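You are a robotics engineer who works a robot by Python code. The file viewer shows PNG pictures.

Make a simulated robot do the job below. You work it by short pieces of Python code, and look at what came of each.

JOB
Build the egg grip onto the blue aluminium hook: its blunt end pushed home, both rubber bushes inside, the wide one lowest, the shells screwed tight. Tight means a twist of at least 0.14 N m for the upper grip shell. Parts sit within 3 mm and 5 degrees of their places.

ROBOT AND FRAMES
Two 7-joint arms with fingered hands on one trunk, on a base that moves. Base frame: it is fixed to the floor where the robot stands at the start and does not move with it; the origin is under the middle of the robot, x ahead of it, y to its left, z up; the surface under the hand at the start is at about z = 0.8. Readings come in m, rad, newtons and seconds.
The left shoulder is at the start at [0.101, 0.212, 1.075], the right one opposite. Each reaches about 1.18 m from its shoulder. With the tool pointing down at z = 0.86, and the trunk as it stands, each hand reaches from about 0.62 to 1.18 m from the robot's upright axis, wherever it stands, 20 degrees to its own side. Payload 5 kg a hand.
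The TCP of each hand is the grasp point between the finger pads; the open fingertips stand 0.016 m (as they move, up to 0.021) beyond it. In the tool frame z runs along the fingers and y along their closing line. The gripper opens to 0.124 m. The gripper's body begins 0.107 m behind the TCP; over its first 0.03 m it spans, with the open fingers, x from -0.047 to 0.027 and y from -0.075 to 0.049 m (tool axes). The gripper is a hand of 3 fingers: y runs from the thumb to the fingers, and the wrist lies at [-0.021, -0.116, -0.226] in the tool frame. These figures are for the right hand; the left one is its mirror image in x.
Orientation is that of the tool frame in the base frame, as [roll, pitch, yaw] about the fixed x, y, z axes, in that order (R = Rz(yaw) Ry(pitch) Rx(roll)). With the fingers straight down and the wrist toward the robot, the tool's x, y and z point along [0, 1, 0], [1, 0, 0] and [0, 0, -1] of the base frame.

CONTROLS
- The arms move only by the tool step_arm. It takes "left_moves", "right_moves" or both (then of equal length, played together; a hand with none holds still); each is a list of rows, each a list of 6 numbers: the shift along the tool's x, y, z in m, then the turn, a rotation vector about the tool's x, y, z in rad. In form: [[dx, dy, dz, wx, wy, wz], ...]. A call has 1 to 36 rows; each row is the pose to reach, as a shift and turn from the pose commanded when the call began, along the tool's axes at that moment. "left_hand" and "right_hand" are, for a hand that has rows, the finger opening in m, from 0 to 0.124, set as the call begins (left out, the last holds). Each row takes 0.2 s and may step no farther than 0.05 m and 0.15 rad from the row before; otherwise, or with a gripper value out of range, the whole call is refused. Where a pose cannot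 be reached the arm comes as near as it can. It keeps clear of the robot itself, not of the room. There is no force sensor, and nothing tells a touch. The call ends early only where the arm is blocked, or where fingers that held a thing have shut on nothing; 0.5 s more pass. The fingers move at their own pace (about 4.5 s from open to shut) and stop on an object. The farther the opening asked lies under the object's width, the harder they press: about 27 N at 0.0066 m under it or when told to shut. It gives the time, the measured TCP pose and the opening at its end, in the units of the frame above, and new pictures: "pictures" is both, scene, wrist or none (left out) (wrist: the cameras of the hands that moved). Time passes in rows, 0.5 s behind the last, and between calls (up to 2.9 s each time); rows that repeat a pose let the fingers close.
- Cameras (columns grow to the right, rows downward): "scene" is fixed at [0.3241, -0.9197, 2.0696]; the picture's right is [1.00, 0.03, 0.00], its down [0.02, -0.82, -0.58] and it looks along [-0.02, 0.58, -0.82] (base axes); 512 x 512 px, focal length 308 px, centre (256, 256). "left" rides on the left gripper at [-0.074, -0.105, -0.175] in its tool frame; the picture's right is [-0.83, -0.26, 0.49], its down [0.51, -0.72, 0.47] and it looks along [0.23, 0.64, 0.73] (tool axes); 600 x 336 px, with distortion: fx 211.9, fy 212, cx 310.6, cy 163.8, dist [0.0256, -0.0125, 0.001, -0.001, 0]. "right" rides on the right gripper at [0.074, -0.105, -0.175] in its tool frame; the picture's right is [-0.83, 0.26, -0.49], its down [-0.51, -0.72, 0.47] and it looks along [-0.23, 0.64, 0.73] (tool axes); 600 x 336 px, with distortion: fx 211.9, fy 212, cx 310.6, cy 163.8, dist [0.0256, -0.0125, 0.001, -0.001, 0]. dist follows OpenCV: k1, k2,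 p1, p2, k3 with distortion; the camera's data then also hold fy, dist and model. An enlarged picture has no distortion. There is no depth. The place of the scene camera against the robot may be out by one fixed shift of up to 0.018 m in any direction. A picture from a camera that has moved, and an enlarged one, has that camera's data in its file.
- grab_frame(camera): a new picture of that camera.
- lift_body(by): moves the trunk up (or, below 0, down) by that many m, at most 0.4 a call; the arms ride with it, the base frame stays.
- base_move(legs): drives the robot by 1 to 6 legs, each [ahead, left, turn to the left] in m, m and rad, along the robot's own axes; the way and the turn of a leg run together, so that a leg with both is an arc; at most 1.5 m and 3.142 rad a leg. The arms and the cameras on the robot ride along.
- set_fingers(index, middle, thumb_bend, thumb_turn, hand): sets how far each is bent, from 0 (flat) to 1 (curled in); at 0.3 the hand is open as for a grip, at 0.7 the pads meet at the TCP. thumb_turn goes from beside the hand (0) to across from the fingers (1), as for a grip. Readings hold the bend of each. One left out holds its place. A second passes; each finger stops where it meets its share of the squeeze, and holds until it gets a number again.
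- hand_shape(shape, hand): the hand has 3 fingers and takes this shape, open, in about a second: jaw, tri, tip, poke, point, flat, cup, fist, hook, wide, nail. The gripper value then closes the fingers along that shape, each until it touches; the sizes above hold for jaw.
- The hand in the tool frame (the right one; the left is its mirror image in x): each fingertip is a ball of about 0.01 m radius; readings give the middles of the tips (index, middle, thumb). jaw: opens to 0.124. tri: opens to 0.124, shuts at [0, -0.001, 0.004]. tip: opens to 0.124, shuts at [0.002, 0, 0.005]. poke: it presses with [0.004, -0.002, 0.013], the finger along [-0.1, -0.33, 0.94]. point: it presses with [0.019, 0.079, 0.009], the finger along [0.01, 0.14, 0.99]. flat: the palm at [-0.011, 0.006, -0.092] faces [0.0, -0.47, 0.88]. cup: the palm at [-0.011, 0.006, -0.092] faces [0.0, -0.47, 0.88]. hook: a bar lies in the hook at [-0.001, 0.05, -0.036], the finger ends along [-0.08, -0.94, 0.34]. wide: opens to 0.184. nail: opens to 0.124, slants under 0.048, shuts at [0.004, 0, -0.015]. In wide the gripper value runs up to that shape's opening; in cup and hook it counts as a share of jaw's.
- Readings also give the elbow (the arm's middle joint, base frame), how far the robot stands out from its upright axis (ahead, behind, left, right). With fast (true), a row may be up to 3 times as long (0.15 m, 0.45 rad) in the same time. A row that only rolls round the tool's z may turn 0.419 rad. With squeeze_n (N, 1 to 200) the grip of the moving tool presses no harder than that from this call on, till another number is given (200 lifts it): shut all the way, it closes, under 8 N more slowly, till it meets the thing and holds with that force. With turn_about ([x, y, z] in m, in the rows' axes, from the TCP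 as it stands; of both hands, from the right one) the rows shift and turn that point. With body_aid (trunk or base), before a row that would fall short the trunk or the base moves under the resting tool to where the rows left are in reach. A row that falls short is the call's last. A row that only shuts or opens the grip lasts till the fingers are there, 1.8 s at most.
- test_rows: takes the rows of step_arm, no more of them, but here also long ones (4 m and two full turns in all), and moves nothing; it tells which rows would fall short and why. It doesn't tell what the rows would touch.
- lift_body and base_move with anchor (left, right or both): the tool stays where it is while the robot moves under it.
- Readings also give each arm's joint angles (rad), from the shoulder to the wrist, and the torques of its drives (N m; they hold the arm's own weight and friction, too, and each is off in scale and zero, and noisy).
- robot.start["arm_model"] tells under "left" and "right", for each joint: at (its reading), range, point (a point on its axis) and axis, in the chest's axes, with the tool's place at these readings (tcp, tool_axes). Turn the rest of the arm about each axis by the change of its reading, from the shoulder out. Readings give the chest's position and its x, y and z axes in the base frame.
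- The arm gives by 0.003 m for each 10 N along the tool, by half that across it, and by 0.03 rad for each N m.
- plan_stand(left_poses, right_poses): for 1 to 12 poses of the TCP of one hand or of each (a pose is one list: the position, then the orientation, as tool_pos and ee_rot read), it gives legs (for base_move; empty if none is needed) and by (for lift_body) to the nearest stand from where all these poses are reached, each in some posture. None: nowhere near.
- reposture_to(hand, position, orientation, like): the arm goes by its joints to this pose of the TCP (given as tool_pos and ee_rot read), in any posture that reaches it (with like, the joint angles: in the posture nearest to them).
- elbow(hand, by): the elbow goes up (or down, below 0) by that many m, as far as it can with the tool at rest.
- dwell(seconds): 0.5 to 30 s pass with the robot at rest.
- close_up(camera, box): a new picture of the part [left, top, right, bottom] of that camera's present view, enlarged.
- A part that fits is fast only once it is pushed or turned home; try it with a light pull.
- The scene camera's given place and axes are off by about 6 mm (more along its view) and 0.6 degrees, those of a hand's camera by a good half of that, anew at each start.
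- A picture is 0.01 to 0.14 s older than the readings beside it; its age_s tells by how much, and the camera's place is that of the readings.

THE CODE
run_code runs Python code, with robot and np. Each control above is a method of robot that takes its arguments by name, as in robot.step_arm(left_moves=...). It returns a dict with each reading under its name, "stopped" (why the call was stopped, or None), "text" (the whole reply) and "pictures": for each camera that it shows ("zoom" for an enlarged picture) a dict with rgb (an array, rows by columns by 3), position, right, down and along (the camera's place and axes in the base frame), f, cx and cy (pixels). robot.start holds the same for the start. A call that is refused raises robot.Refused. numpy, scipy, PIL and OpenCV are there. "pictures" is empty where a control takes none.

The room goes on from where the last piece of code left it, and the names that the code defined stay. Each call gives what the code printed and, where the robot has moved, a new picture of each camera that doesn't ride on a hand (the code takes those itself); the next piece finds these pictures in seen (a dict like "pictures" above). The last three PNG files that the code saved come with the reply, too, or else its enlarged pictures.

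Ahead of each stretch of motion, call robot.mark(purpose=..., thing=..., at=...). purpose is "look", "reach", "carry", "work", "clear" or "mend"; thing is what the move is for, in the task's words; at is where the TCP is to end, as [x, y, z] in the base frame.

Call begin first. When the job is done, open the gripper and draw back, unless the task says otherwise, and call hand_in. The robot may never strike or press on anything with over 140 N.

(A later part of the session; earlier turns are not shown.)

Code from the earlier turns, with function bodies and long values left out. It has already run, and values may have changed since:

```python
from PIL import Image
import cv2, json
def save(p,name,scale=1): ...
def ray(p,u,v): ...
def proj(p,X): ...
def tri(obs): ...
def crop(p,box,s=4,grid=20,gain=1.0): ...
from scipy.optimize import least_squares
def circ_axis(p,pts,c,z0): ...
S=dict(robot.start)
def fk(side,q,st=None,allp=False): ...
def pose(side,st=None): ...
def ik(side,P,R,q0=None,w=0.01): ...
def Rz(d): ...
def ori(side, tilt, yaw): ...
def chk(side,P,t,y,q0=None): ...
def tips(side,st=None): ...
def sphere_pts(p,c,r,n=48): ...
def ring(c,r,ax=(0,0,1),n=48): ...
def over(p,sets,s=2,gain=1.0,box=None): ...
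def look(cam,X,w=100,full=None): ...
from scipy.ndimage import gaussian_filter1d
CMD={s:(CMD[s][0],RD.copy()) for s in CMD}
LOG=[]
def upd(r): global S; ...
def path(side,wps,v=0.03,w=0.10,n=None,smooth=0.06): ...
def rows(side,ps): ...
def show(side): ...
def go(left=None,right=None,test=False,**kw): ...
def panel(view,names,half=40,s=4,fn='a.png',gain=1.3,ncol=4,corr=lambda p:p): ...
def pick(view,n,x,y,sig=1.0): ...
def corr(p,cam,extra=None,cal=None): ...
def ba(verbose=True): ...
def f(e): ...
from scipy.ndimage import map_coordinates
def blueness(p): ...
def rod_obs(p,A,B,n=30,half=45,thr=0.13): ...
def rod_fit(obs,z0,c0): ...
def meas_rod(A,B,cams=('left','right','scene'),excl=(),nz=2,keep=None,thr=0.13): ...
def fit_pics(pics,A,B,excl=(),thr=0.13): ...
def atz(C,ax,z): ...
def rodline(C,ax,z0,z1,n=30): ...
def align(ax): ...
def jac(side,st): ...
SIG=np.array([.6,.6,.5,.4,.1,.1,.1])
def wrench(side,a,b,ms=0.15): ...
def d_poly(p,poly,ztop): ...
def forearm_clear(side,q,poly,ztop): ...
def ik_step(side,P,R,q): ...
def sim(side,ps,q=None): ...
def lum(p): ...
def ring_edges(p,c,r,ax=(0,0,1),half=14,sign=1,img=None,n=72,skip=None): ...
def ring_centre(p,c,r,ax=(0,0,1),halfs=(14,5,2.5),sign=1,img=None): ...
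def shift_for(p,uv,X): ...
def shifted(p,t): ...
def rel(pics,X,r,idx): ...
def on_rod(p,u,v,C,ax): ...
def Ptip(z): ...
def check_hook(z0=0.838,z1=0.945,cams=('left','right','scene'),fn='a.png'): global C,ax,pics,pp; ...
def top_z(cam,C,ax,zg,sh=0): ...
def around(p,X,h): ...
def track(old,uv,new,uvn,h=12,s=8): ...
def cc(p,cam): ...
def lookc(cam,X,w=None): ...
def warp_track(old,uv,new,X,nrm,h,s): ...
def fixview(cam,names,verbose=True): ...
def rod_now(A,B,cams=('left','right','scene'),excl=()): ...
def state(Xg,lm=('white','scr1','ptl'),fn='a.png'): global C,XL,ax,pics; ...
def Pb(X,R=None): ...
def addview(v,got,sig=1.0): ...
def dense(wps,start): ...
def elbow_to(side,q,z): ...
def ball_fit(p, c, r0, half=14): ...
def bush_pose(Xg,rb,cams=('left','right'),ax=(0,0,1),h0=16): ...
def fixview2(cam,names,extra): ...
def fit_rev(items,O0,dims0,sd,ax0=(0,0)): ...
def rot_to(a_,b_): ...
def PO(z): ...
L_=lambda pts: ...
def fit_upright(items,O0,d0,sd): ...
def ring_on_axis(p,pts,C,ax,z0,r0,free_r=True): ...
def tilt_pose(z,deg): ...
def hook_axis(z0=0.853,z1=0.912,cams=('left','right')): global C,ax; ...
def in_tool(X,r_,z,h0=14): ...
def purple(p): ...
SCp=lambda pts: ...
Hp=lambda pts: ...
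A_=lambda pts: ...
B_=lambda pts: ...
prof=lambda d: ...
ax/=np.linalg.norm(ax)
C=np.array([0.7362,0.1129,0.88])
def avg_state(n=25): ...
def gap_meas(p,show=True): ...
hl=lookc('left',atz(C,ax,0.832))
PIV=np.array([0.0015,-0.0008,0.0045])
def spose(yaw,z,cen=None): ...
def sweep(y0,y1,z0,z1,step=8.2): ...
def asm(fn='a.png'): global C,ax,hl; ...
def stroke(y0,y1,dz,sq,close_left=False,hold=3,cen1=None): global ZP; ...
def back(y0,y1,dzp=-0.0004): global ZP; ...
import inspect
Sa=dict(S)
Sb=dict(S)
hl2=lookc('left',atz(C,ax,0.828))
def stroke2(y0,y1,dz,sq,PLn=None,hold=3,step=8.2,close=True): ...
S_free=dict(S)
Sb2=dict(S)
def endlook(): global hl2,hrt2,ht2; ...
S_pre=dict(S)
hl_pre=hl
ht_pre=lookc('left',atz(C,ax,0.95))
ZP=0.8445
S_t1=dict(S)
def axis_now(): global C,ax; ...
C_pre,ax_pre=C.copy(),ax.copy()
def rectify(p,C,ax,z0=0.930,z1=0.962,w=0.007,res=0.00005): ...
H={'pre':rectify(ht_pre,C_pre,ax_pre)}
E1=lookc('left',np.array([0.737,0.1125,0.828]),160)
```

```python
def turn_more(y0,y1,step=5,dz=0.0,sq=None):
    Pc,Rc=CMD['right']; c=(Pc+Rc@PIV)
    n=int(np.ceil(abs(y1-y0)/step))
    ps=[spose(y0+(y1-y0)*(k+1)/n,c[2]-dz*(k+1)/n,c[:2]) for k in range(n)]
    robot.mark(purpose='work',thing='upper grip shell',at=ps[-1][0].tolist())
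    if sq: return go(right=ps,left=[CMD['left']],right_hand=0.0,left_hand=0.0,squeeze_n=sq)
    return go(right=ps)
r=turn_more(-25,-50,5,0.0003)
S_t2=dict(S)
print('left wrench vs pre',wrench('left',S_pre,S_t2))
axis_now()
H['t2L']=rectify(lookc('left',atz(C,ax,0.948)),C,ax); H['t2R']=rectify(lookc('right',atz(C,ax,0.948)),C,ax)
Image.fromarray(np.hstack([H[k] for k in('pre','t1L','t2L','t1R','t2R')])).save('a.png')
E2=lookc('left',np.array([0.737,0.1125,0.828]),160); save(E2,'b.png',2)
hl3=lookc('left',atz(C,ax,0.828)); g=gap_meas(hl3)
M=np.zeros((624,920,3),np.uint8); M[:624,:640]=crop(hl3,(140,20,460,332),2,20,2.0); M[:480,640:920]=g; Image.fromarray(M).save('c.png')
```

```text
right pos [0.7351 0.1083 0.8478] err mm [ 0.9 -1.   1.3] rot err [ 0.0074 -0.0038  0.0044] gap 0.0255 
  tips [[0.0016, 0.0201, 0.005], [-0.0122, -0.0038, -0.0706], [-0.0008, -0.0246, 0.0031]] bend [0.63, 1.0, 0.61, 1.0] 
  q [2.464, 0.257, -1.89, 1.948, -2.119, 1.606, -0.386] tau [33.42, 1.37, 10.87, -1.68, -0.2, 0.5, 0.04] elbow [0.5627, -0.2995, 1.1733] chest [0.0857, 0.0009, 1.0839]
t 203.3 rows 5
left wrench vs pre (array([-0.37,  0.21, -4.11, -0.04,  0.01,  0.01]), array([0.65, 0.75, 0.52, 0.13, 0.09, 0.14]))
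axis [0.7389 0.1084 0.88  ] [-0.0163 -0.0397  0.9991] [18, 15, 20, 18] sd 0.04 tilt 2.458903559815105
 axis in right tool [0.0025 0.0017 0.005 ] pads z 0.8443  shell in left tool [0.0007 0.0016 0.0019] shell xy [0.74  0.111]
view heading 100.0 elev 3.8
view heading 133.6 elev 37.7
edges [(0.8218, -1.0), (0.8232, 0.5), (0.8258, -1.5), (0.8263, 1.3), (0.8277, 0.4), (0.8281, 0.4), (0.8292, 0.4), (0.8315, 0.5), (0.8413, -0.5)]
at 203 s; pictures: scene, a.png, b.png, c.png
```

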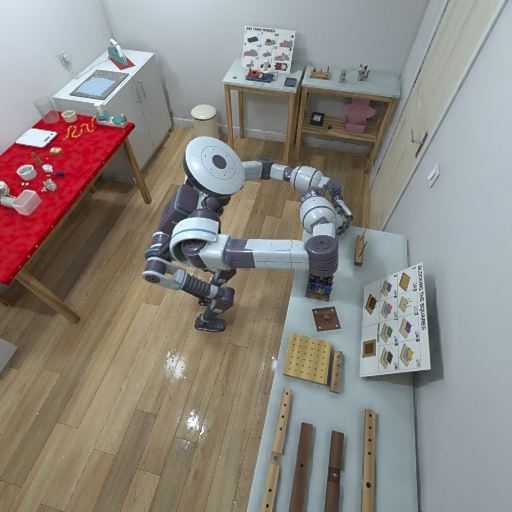

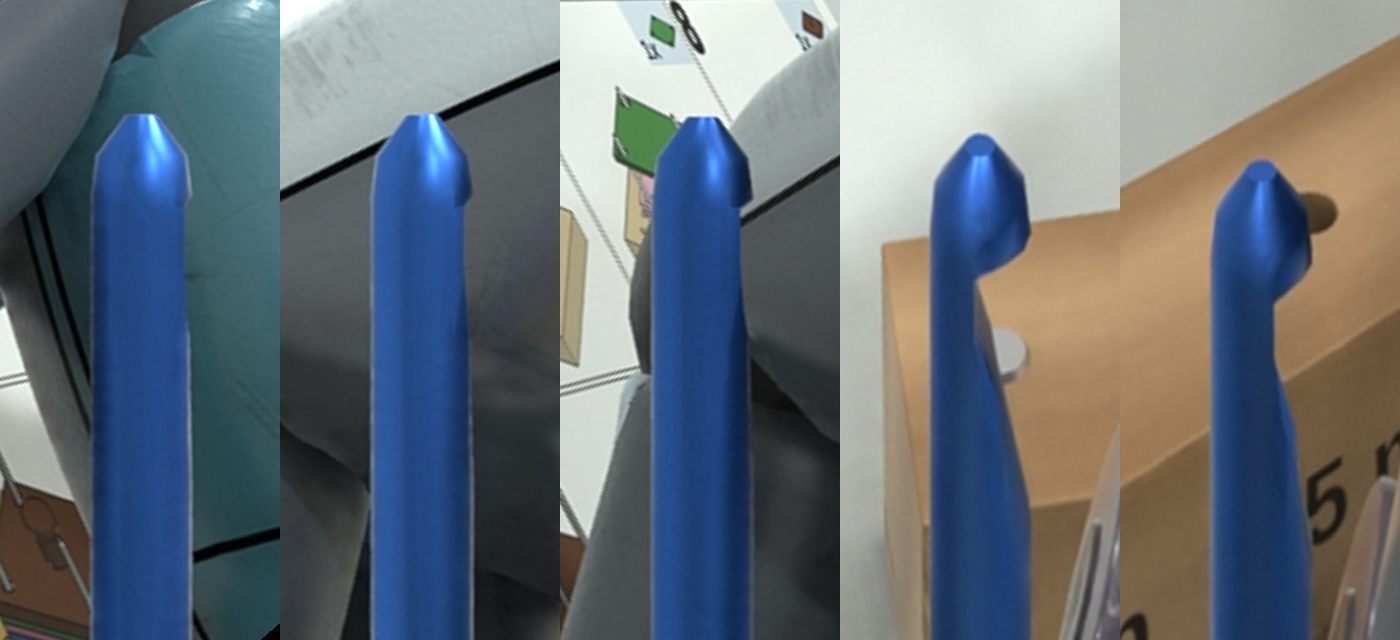

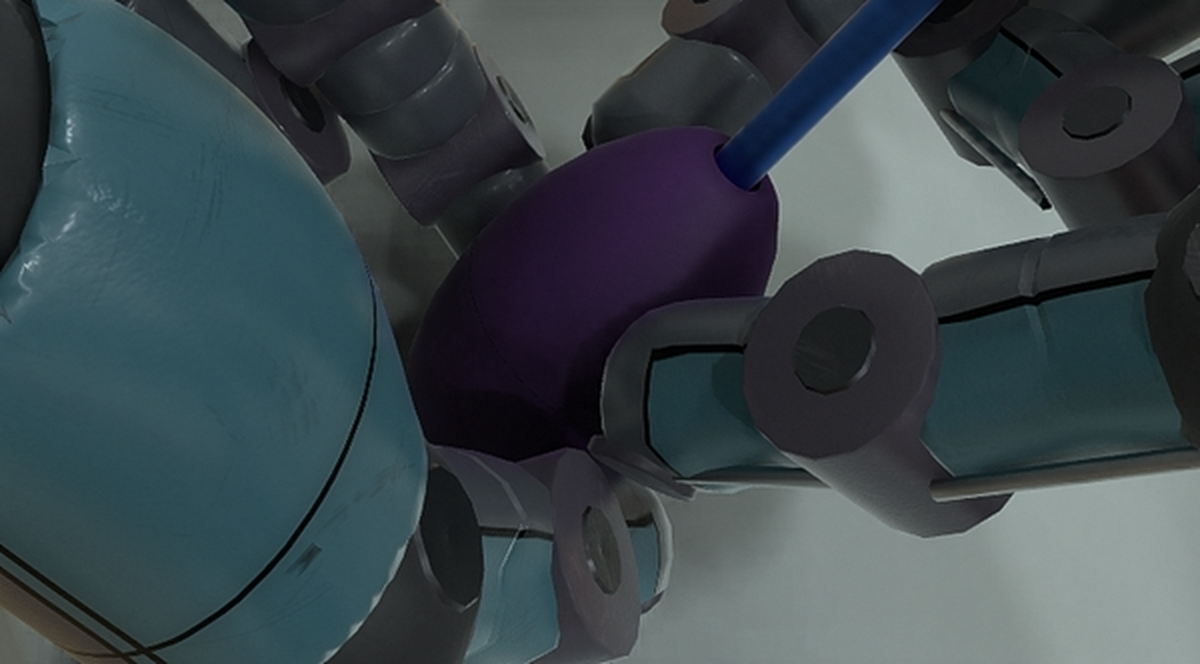

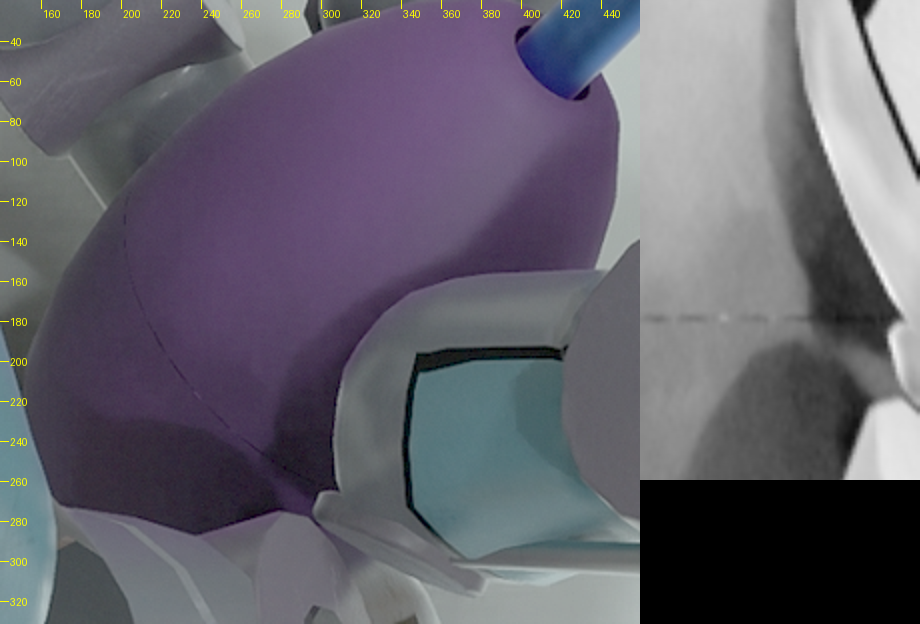

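```python
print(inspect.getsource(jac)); print(SIG)
print('right J\n',jac('right',S)); print('left J\n',jac('left',S))
g=robot.grab_frame(camera='left'); print([k for k in g.keys()]); print(g['text'][:600])
for nm,s in (('Sa',Sa),('Sb',Sb),('free',S_free),('Sb2',Sb2),('pre',S_pre),('t1',S_t1),('t2',S_t2)):
    print(nm,'R',s['right_joint torques'],'L',s['left_joint torques'])
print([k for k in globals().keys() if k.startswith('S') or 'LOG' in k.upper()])
```

```text
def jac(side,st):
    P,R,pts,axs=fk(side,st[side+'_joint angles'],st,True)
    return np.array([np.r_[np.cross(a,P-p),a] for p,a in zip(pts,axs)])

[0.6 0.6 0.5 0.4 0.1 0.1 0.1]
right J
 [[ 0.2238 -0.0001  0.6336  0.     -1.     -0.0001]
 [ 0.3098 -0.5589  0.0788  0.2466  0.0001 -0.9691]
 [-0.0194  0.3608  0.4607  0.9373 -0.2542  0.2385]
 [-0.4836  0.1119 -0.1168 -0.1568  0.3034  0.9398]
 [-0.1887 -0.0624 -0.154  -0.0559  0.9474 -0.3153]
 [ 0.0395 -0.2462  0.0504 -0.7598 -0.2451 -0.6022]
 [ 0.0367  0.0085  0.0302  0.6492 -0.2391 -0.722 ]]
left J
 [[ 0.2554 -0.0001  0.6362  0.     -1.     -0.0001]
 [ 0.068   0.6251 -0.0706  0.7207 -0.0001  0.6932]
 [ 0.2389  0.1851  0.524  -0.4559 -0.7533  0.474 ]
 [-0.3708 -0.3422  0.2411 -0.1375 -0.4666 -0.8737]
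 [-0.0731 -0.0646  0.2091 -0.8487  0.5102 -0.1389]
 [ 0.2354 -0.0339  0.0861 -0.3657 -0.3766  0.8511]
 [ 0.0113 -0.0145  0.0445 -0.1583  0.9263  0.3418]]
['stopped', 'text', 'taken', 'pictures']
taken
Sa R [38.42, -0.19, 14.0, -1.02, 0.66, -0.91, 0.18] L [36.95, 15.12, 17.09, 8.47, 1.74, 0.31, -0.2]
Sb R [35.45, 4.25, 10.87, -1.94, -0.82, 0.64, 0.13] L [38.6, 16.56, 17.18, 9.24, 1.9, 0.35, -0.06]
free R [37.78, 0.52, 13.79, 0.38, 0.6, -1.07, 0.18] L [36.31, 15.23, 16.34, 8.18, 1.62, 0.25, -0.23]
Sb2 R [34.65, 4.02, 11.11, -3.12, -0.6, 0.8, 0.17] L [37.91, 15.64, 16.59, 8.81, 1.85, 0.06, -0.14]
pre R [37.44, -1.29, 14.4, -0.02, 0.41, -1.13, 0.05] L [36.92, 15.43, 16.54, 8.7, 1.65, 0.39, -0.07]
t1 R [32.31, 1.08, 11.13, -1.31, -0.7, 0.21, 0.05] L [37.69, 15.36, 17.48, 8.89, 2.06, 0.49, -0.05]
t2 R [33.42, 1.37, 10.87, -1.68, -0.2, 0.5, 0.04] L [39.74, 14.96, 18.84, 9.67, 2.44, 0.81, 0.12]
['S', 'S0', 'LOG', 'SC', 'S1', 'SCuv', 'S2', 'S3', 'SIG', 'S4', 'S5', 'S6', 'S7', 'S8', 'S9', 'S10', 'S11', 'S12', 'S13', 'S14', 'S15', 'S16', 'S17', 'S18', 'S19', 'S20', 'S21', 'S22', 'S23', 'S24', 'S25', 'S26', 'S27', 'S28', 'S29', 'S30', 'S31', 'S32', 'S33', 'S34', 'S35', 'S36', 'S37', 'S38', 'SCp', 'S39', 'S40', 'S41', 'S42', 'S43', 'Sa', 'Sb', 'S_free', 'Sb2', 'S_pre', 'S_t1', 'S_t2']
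at 203 s; pictures: none, as the robot has not moved
```

```python
from scipy.ndimage import median_filter
def unwrap(p,C,ax,a0=-60,a1=40,z0=0.822,z1=0.834):
    d=p['position'][:2]-C[:2]; h0=np.arctan2(d[1],d[0]); an=h0+np.radians(np.arange(a0,a1,0.1)); zs=np.arange(z0,z1,0.00004)
    e1=np.cross([0,1,0],ax); e1/=np.linalg.norm(e1); e2=np.cross(ax,e1); img=np.asarray(p['rgb']).astype(float); img=img[...,0]*0.3+img[...,1]*0.59+img[...,2]*0.11
    M=[]
    for z in zs:
        U=proj(p,atz(C,ax,z)+0.018*(np.outer(np.cos(an),e1)+np.outer(np.sin(an),e2))); M.append(map_coordinates(img,[U[:,1],U[:,0]],order=1))
    M=np.array(M); B=median_filter(M,size=(61,1),mode='nearest'); B=cv2.GaussianBlur(B,(0,0),3); return M/B-1,zs
C_t1,ax_t1=np.array([0.7376,0.1101,0.88]),np.array([-0.008,-0.0079,1.0]); C_t2,ax_t2=C.copy(),ax.copy()
def seam(p,C,ax):
    D,zs=unwrap(p,C,ax); out=[]
    for k in range(100,700,100):
        pr=D[:,k:k+100].mean(1); j=np.argmin(gaussian_filter1d(pr,3)); out.append((round(zs[j],4).item(),round(-pr[max(0,j-8):j+9].sum()*0.04,3).item()))
    print(out,'mean',np.mean([o[1] for o in out]).round(3)); return np.clip(160+D[::-1]*400,0,255).astype(np.uint8)
ims=[seam(hl_pre,C_pre,ax_pre),seam(hl2,C_t1,ax_t1),seam(hl3,C_t2,ax_t2)]
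Image.fromarray(np.vstack(ims)).save('a.png')
for dz in (0.001,-0.002,0.003):
    seam(lookc('left',atz(C,ax,0.828+dz)),C,ax)
```

```text
[(0.8284, 0.275), (0.8284, 0.286), (0.8284, 0.289), (0.8283, 0.275), (0.8283, 0.329), (0.8283, 0.21)] mean 0.277
[(0.8263, 0.077), (0.8263, 0.076), (0.8263, 0.108), (0.8264, 0.12), (0.8263, 0.068), (0.8264, 0.087)] mean 0.089
[(0.8259, 0.028), (0.826, 0.052), (0.826, 0.068), (0.8261, 0.069), (0.8258, 0.006), (0.826, 0.037)] mean 0.043
[(0.8259, 0.056), (0.826, 0.073), (0.826, 0.091), (0.8261, 0.062), (0.8261, 0.057), (0.826, 0.031)] mean 0.062
[(0.8259, 0.077), (0.826, 0.04), (0.826, 0.085), (0.8261, 0.045), (0.8301, 0.005), (0.8261, 0.023)] mean 0.046
[(0.8259, 0.062), (0.826, 0.089), (0.826, 0.07), (0.8261, 0.059), (0.8261, 0.026), (0.8261, 0.043)] mean 0.058
at 203 s; pictures: a.png
```

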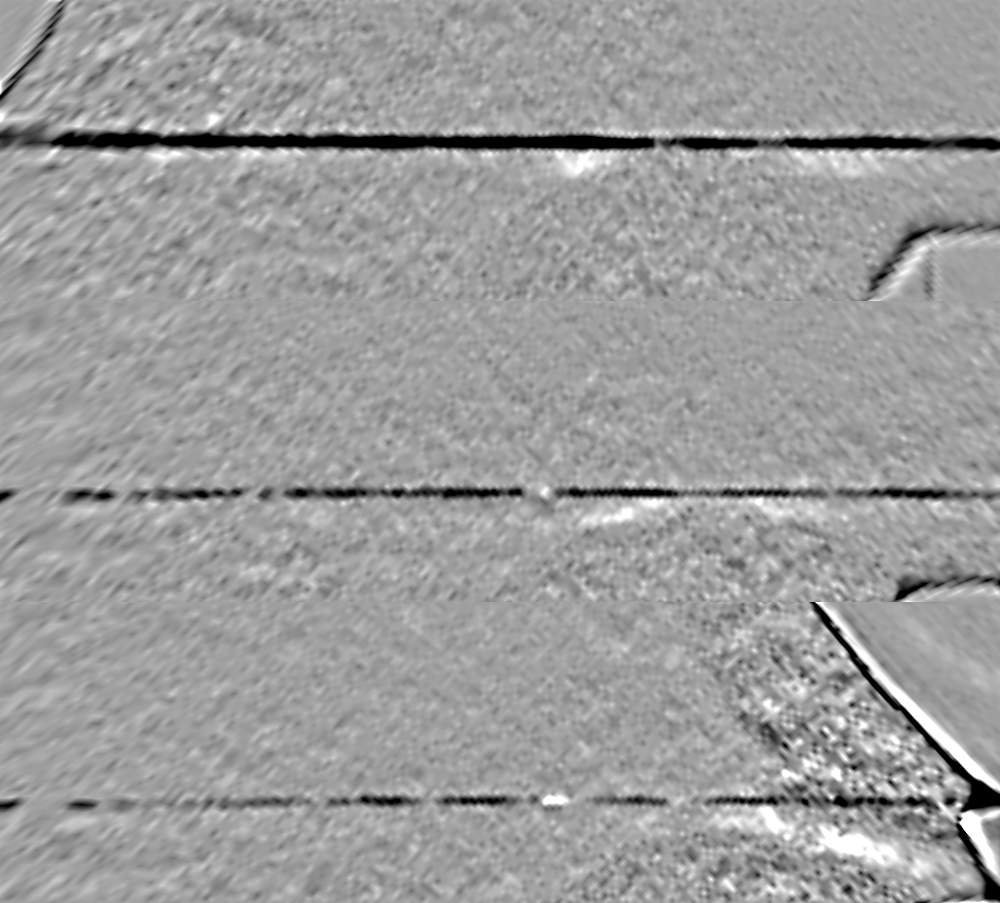

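```python
save(robot.grab_frame(camera='right')['pictures']['right'],'a.png',1.5)
P,R=pose('right'); pr2=lookc('right',P+R@np.array([0,0,0.004]),120); save(pr2,'b.png',2)
for nm,s in (('pre',S_pre),('t1',S_t1),('t2',S_t2)):
    print(nm,s['left_finger_gap'],s['left_fingertips'],s['left_tool_pos'],s['left_ee_rot'])
print(type(LOG),len(LOG)); print(LOG[-1].keys() if isinstance(LOG[-1],dict) else LOG[-1])
```

```text
pre 0.031 [[-0.002, 0.023, 0.0046], [0.0115, -0.0033, -0.0708], [-0.0017, -0.0256, 0.003]] [0.7378, 0.1141, 0.8166] [-3.136, 1.132, 1.055]
t1 0.0286 [[-0.0011, 0.0238, 0.0048], [0.012, -0.0031, -0.0716], [0.0, -0.0248, 0.0032]] [0.738, 0.1138, 0.8164] [-3.132, 1.132, 1.057]
t2 0.028 [[-0.0019, 0.022, 0.0053], [0.012, -0.0031, -0.0716], [0.0012, -0.0231, 0.0032]] [0.7394, 0.1131, 0.8152] [-3.133, 1.13, 1.055]
<class 'list'> 70
dict_keys(['stopped', 'text', 'clock', 'left_tool_pos', 'left_ee_rot', 'left_finger_gap', 'left_shape', 'left_bend', 'left_fingertips', 'left_joint angles', 'left_joint torques', 'left_elbow', 'right_tool_pos', 'right_ee_rot', 'right_finger_gap', 'right_shape', 'right_bend', 'right_fingertips', 'right_joint angles', 'right_joint torques', 'right_elbow', 'trunk travel left (down, up)', 'robot x, y, heading', 'stands out', 'chest position', 'chest axes', 'pictures', 'arm_model', "left joints allow a turn about the tool's z of", "right joints allow a turn about the tool's z of", 'stopped in row 3 (right hand)'])
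at 203 s; pictures: a.png, b.png
```

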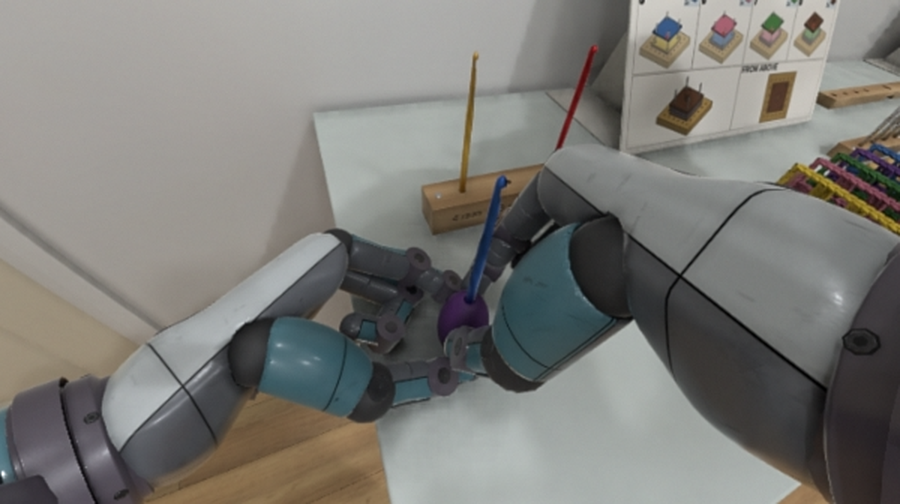

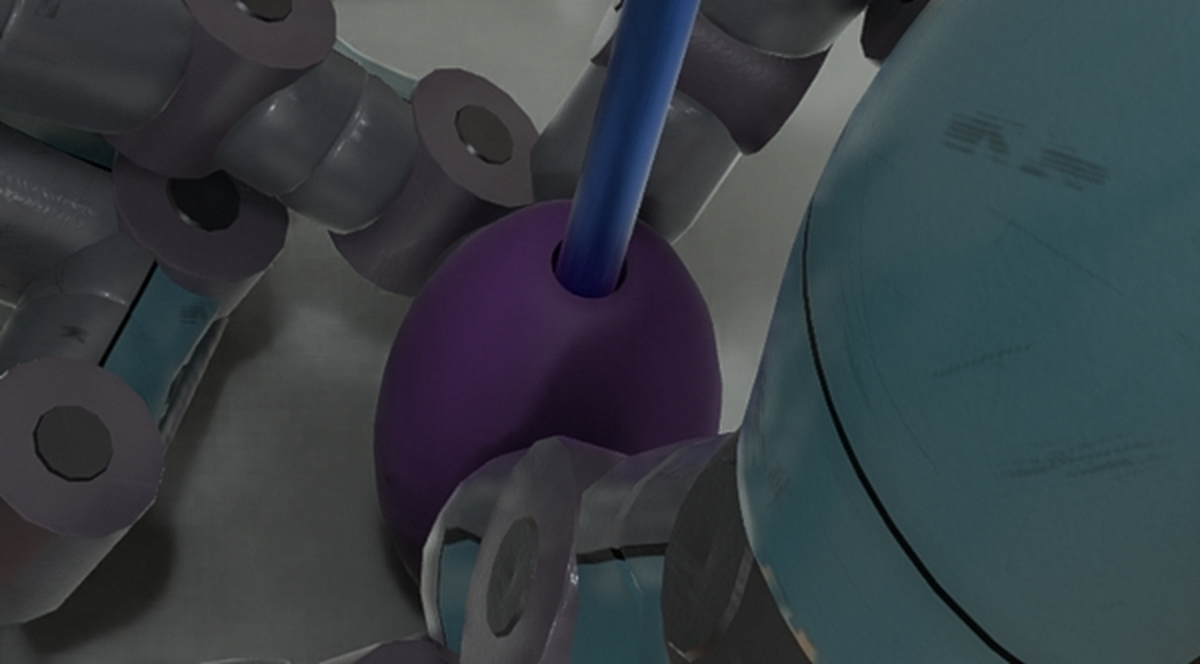

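```python
Pc,Rc=CMD['right']; c0=(Pc+Rc@PIV)[:2]; z0=(Pc+Rc@PIV)[2]; c1=np.array([0.7365,0.1130])
y0,y1=-50,50
n=int(np.ceil(abs(y1-y0)/8.2))+1; v=np.ones(n); v[0]=v[-1]=0.5; s=np.cumsum(v)/v.sum()
ps=[spose(y0,z0-0.001,c0)]*2+[spose(y0+(y1-y0)*u,z0+(ZP-z0)*min(1,u*2),c0+(c1-c0)*u) for u in s]
robot.mark(purpose='work',thing='upper grip shell',at=ps[-1][0].tolist())
r=go(right=ps,left=[CMD['left']],right_hand=0.042,left_hand=0.040)
asm(); S_free2=dict(S)
H['f2L']=rectify(lookc('left',atz(C,ax,0.948)),C,ax); H['f2R']=rectify(lookc('right',atz(C,ax,0.948)),C,ax)
for dz in (0.001,-0.002,0.003): im_f2=seam(lookc('left',atz(C,ax,0.828+dz)),C,ax)
Image.fromarray(np.hstack([H[k] for k in('pre','t1L','t2L','f2L','f2R')])).save('c.png')
```

```text
left pos [0.7389 0.114  0.8161] err mm [-0.7  0.1 -0.6] rot err [ 0.0074 -0.      0.002 ] gap 0.0398 
  tips [[-0.0002, 0.03, 0.0042], [0.0131, -0.0052, -0.0573], [0.0004, -0.0313, 0.0025]] bend [0.56, 0.93, 0.57, 1.0] 
  q [1.412, 0.857, -0.782, 1.641, 2.114, -0.972, 0.169] tau [36.66, 15.31, 16.87, 8.18, 1.63, 0.32, -0.19] elbow [0.3505, 0.5555, 0.8478] chest [0.0875, 0.0005, 1.081]
right pos [0.7408 0.1096 0.8484] err mm [ 1.3 -1.9  0.5] rot err [-0.0022 -0.0077  0.    ] gap 0.0425 
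  tips [[0.0012, 0.0297, 0.0056], [-0.0129, -0.0044, -0.0567], [-0.0007, -0.0318, 0.0039]] bend [0.56, 0.93, 0.56, 1.0] 
  q [2.363, 0.532, -1.827, 1.672, -1.161, 0.656, -2.927] tau [38.07, 0.42, 14.96, -0.83, 0.67, -1.0, 0.06] elbow [0.528, -0.4245, 1.1251] chest [0.0875, 0.0005, 1.081]
t 207.9 rows 16
axis [0.7382 0.1118 0.88  ] [-0.0001  0.0026  1.    ] [17, 13, 20, 18] sd 0.02
 axis in right tool [ 0.0013 -0.0001  0.0052] pads z 0.8442  shell in left tool [0.0003 0.0006 0.0028] shell xy [0.7382 0.1116]
edges [(0.8211, 0.2), (0.8216, 0.2), (0.8224, 0.3), (0.8229, 0.3), (0.8252, -0.7), (0.8257, 0.9), (0.8311, 0.2), (0.8323, 0.2), (0.8332, 0.2)]
view heading 101.2 elev 4.4
view heading -126.0 elev 39.0
[(0.8253, 0.053), (0.8254, 0.034), (0.8254, 0.062), (0.8254, 0.048), (0.8254, 0.051), (0.8254, 0.066)] mean 0.052
[(0.8253, 0.044), (0.8254, 0.051), (0.8254, 0.062), (0.8255, 0.076), (0.8255, 0.064), (0.8255, 0.051)] mean 0.058
[(0.8253, 0.034), (0.8254, 0.048), (0.8254, 0.032), (0.8255, 0.065), (0.8278, 0.006), (0.8255, 0.061)] mean 0.041
at 208 s; pictures: scene, a.png, b.png, c.png
```

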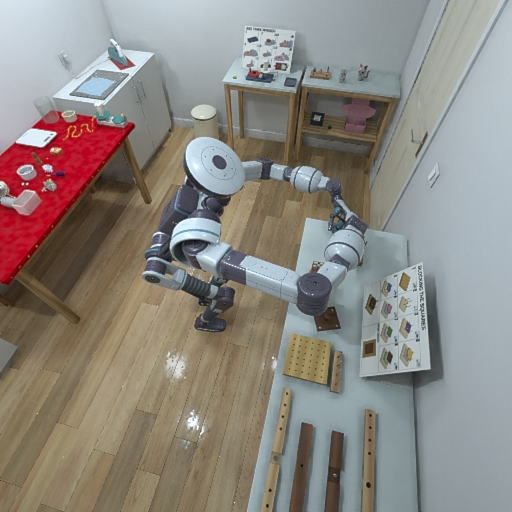

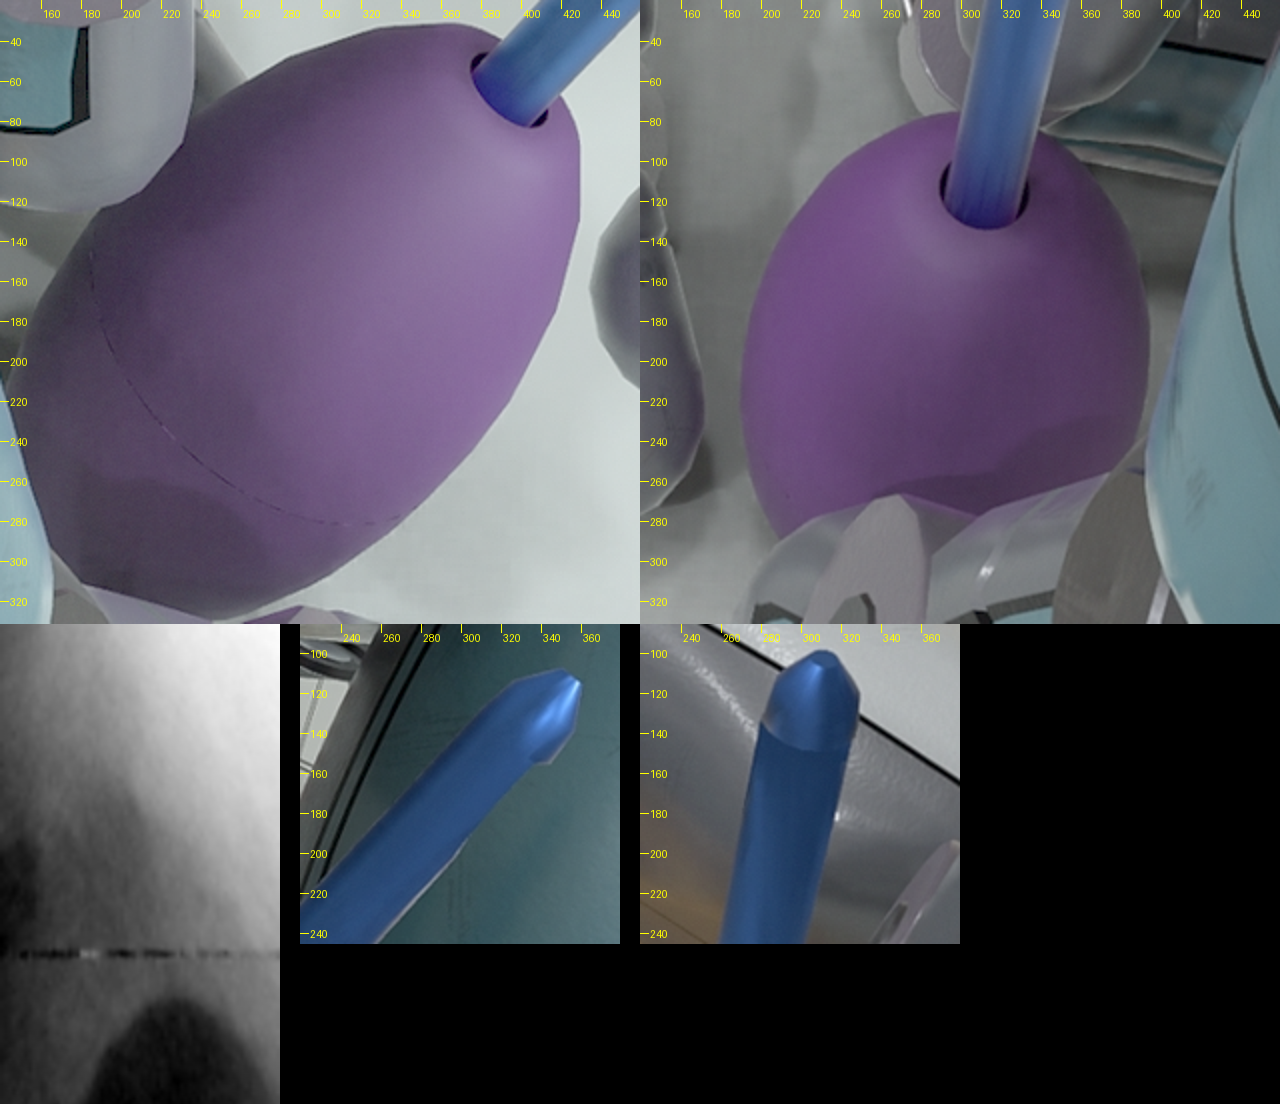

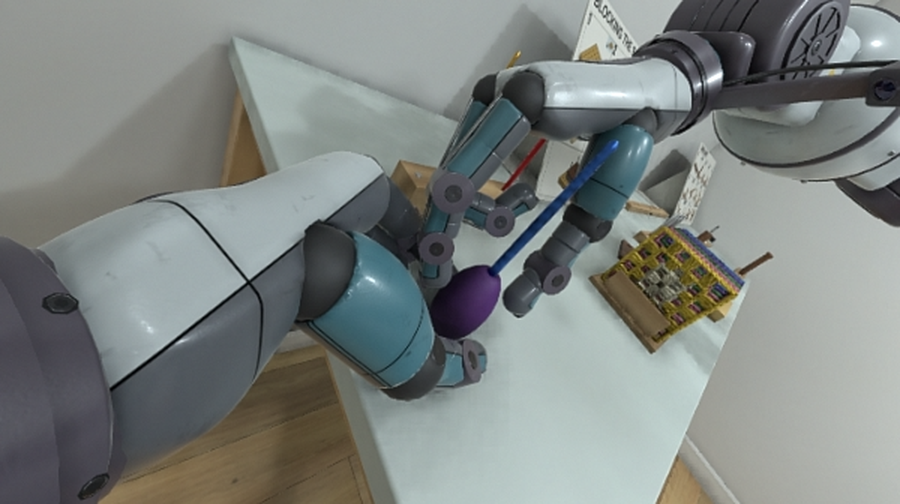

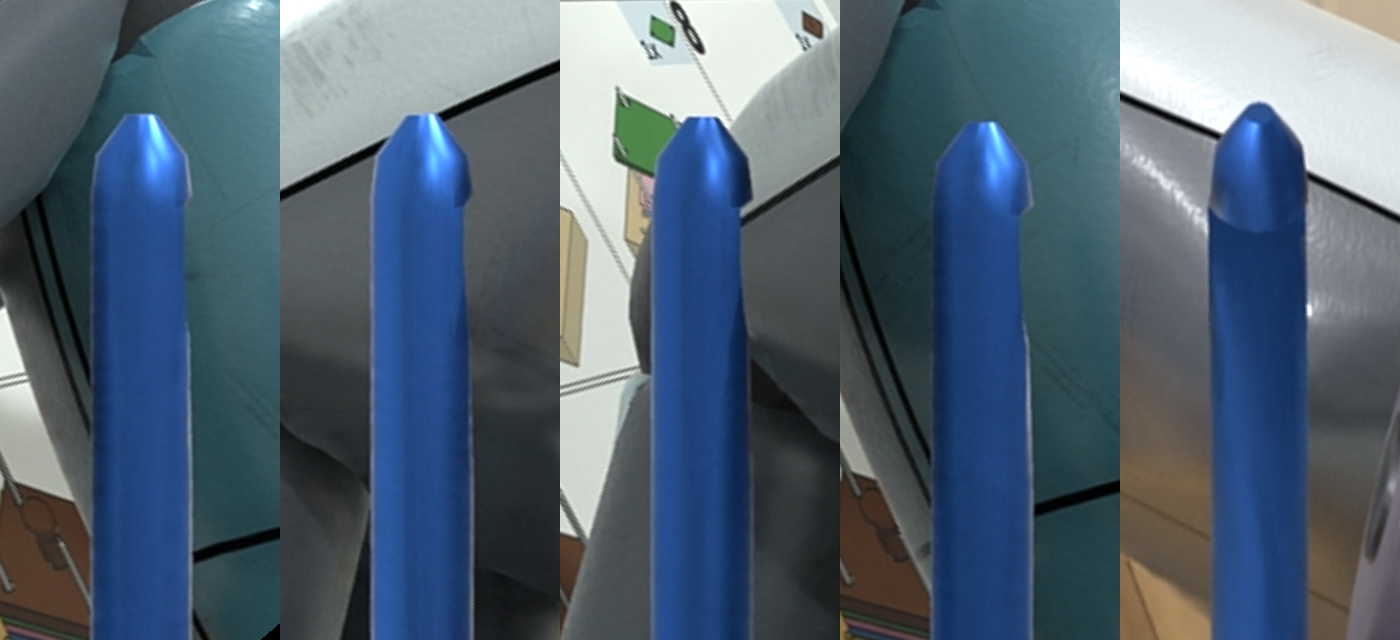

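```python
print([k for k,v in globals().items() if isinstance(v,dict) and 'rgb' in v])
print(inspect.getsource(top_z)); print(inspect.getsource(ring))
def seam_pts(p,C,ax):
    D,zs=unwrap(p,C,ax,-70,60,0.821,0.834)
    d=p['position'][:2]-C[:2]; h0=np.arctan2(d[1],d[0]); e1=np.cross([0,1,0],ax); e1/=np.linalg.norm(e1); e2=np.cross(ax,e1); U=[]
    for k in range(0,1300,50):
        pr=gaussian_filter1d(D[:,k:k+50].mean(1),3); j=np.argmin(pr); a=h0+np.radians(-70+(k+25)*0.1)
        U.append((zs[j],*proj(p,atz(C,ax,zs[j])+0.018*(np.cos(a)*e1+np.sin(a)*e2))[0]))
    U=np.array(U); return U[np.abs(U[:,0]-np.median(U[:,0]))<0.0006,1:]
def fit_seam(p,C,ax,R0=0.018):
    U=seam_pts(p,C,ax); rs=[ray(p,*u) for u in U]
    def f(c):
        out=[]
        for o,d in rs:
            X=o+d*((c-o)@ax)/(d@ax); out.append((np.linalg.norm(X-c)-R0)*1000)
        return out
    s=least_squares(f,atz(C,ax,0.827),loss='soft_l1',f_scale=0.05,x_scale=1e-3); return s.x,np.std(s.fun),len(U)
for nm,p,Cc,a_,zt in (('pre',hl_pre,C_pre,ax_pre,0.9563),('t1',hl2,C_t1,ax_t1,0.9563),('t2',hl3,C_t2,ax_t2,0.9561),('now',hl,C,ax,0.9559)):
    c,sd,n=fit_seam(p,Cc,a_); print(nm,c,round(sd,3),n,'top-seam',round(zt-c[2],4),'stereo',atz(Cc,a_,c[2]))
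```

```text
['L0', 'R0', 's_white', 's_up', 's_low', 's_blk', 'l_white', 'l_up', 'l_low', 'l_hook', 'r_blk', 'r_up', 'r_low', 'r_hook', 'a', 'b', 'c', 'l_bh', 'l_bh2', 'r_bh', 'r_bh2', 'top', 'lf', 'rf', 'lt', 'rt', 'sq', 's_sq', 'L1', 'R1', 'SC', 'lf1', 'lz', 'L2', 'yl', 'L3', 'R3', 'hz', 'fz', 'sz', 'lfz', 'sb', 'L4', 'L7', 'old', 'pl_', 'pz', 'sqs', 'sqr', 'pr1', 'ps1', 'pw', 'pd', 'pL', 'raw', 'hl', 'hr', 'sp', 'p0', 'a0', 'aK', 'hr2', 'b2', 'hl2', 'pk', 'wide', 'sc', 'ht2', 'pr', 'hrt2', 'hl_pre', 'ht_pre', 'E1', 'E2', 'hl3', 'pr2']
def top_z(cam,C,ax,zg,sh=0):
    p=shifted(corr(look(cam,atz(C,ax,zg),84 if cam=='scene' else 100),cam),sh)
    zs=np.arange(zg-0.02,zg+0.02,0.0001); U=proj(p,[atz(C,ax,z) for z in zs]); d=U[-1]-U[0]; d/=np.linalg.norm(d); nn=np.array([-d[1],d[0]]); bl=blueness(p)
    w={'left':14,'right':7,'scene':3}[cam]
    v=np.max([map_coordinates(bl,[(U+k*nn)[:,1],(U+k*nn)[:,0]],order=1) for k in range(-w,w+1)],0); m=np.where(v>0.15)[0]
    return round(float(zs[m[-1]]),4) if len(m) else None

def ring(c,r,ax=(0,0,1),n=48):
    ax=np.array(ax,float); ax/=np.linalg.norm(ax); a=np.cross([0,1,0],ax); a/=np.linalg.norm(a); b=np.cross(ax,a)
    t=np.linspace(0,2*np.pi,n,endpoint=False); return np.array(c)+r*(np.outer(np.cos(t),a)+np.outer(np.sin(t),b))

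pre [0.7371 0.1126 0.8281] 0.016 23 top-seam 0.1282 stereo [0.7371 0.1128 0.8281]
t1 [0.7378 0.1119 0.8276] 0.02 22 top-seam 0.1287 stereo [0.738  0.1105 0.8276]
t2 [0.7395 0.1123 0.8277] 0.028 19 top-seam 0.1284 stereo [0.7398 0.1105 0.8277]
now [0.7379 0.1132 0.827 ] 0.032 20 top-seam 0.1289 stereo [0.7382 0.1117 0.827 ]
at 208 s; pictures: none, as the robot has not moved
```

```python
PIV=np.array([0.0006,-0.0008,0.0045])
P,R=pose('right'); Pc,Rc=CMD['right']; zp=(P+R@PIV)[2]
e=(atz(C,ax,zp)-(P+R@PIV))[:2]; print('e',e)
CEN=(Pc+Rc@PIV)[:2]+np.clip(e,-0.004,0.004)*0.85*0.5; print(CEN)
ZP=0.8440
PLc,RLc=CMD['left']; PLn=PLc+0.001*np.array([0.5,0.866,0])+[-0.0004,0,0]
C_f2,ax_f2=C.copy(),ax.copy()
r=stroke2(50,20,0.0,24,PLn,hold=5,step=5)
S_t3=dict(S)
print('left wrench',wrench('left',S_free2,S_t3,0.3))
axis_now()
H['t3L']=rectify(lookc('left',atz(C,ax,0.948)),C,ax); H['t3R']=rectify(lookc('right',atz(C,ax,0.948)),C,ax)
Image.fromarray(np.hstack([H[k] for k in('f2L','t3L','f2R','t3R')])).save('a.png')
E3=lookc('left',np.array([0.737,0.1125,0.828]),160); save(E3,'b.png',2)
for dz in (0.001,-0.002,0.003): im_t3=seam(lookc('left',atz(C,ax,0.828+dz)),C,ax)
Image.fromarray(np.vstack([im_f2,im_t3])).save('c.png')
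```

```text
e [-0.0003  0.0012]
[0.737 0.113]
left pos [0.737  0.1138 0.8156] err mm [-2.7 -0.9 -1.1] rot err [ 0.0076  0.0003 -0.0059] gap 0.0257 
  tips [[-0.0018, 0.0219, 0.0048], [0.0119, -0.0028, -0.0706], [0.0009, -0.0227, 0.0019]] bend [0.61, 1.0, 0.6, 1.0] 
  q [1.412, 0.855, -0.782, 1.635, 2.115, -0.981, 0.164] tau [39.3, 16.66, 18.68, 6.9, 1.71, 1.2, -0.03] elbow [0.3515, 0.5539, 0.8479] chest [0.0872, 0.0004, 1.081]
right pos [0.7394 0.111  0.8471] err mm [0.8 0.1 0.1] rot err [ 0.004  -0.0088  0.0057] gap 0.025 
  tips [[0.0022, 0.0218, 0.0049], [-0.012, -0.0037, -0.0715], [-0.0021, -0.0213, 0.0028]] bend [0.62, 1.0, 0.61, 1.0] 
  q [2.573, 0.513, -2.07, 1.901, -1.939, 0.527, -1.677] tau [33.09, -1.63, 10.66, -1.49, -0.02, 0.17, 0.05] elbow [0.5132, -0.4185, 1.204] chest [0.0872, 0.0004, 1.081]
t 210.8 rows 12
left wrench (array([-3.33, -1.64, -2.23, -0.07, -0.05, -0.01]), array([1.01, 0.78, 0.61, 0.19, 0.12, 0.25]))
axis [0.7394 0.1086 0.88  ] [-0.0059 -0.1296  0.9915] [18, 15, 21, 19] sd 0.03 tilt 7.453939701648818
 axis in right tool [0.0005 0.001  0.004 ] pads z 0.8436  shell in left tool [ 0.0028  0.0007 -0.0034] shell xy [0.7398 0.1171]
view heading 100.1 elev 3.8
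view heading -163.0 elev 39.6
[(0.8292, 0.04), (0.8292, 0.014), (0.8292, 0.005), (0.8292, 0.013), (0.8239, 0.006), (0.8225, 0.012)] mean 0.015
[(0.8292, 0.039), (0.8292, 0.048), (0.8292, 0.025), (0.8292, 0.02), (0.8292, 0.008), (0.8247, 0.013)] mean 0.026
[(0.8292, 0.042), (0.8292, 0.022), (0.8292, 0.019), (0.8292, 0.017), (0.8259, 0.007), (0.8287, 0.008)] mean 0.019
at 211 s; pictures: scene, a.png, b.png, c.png
```

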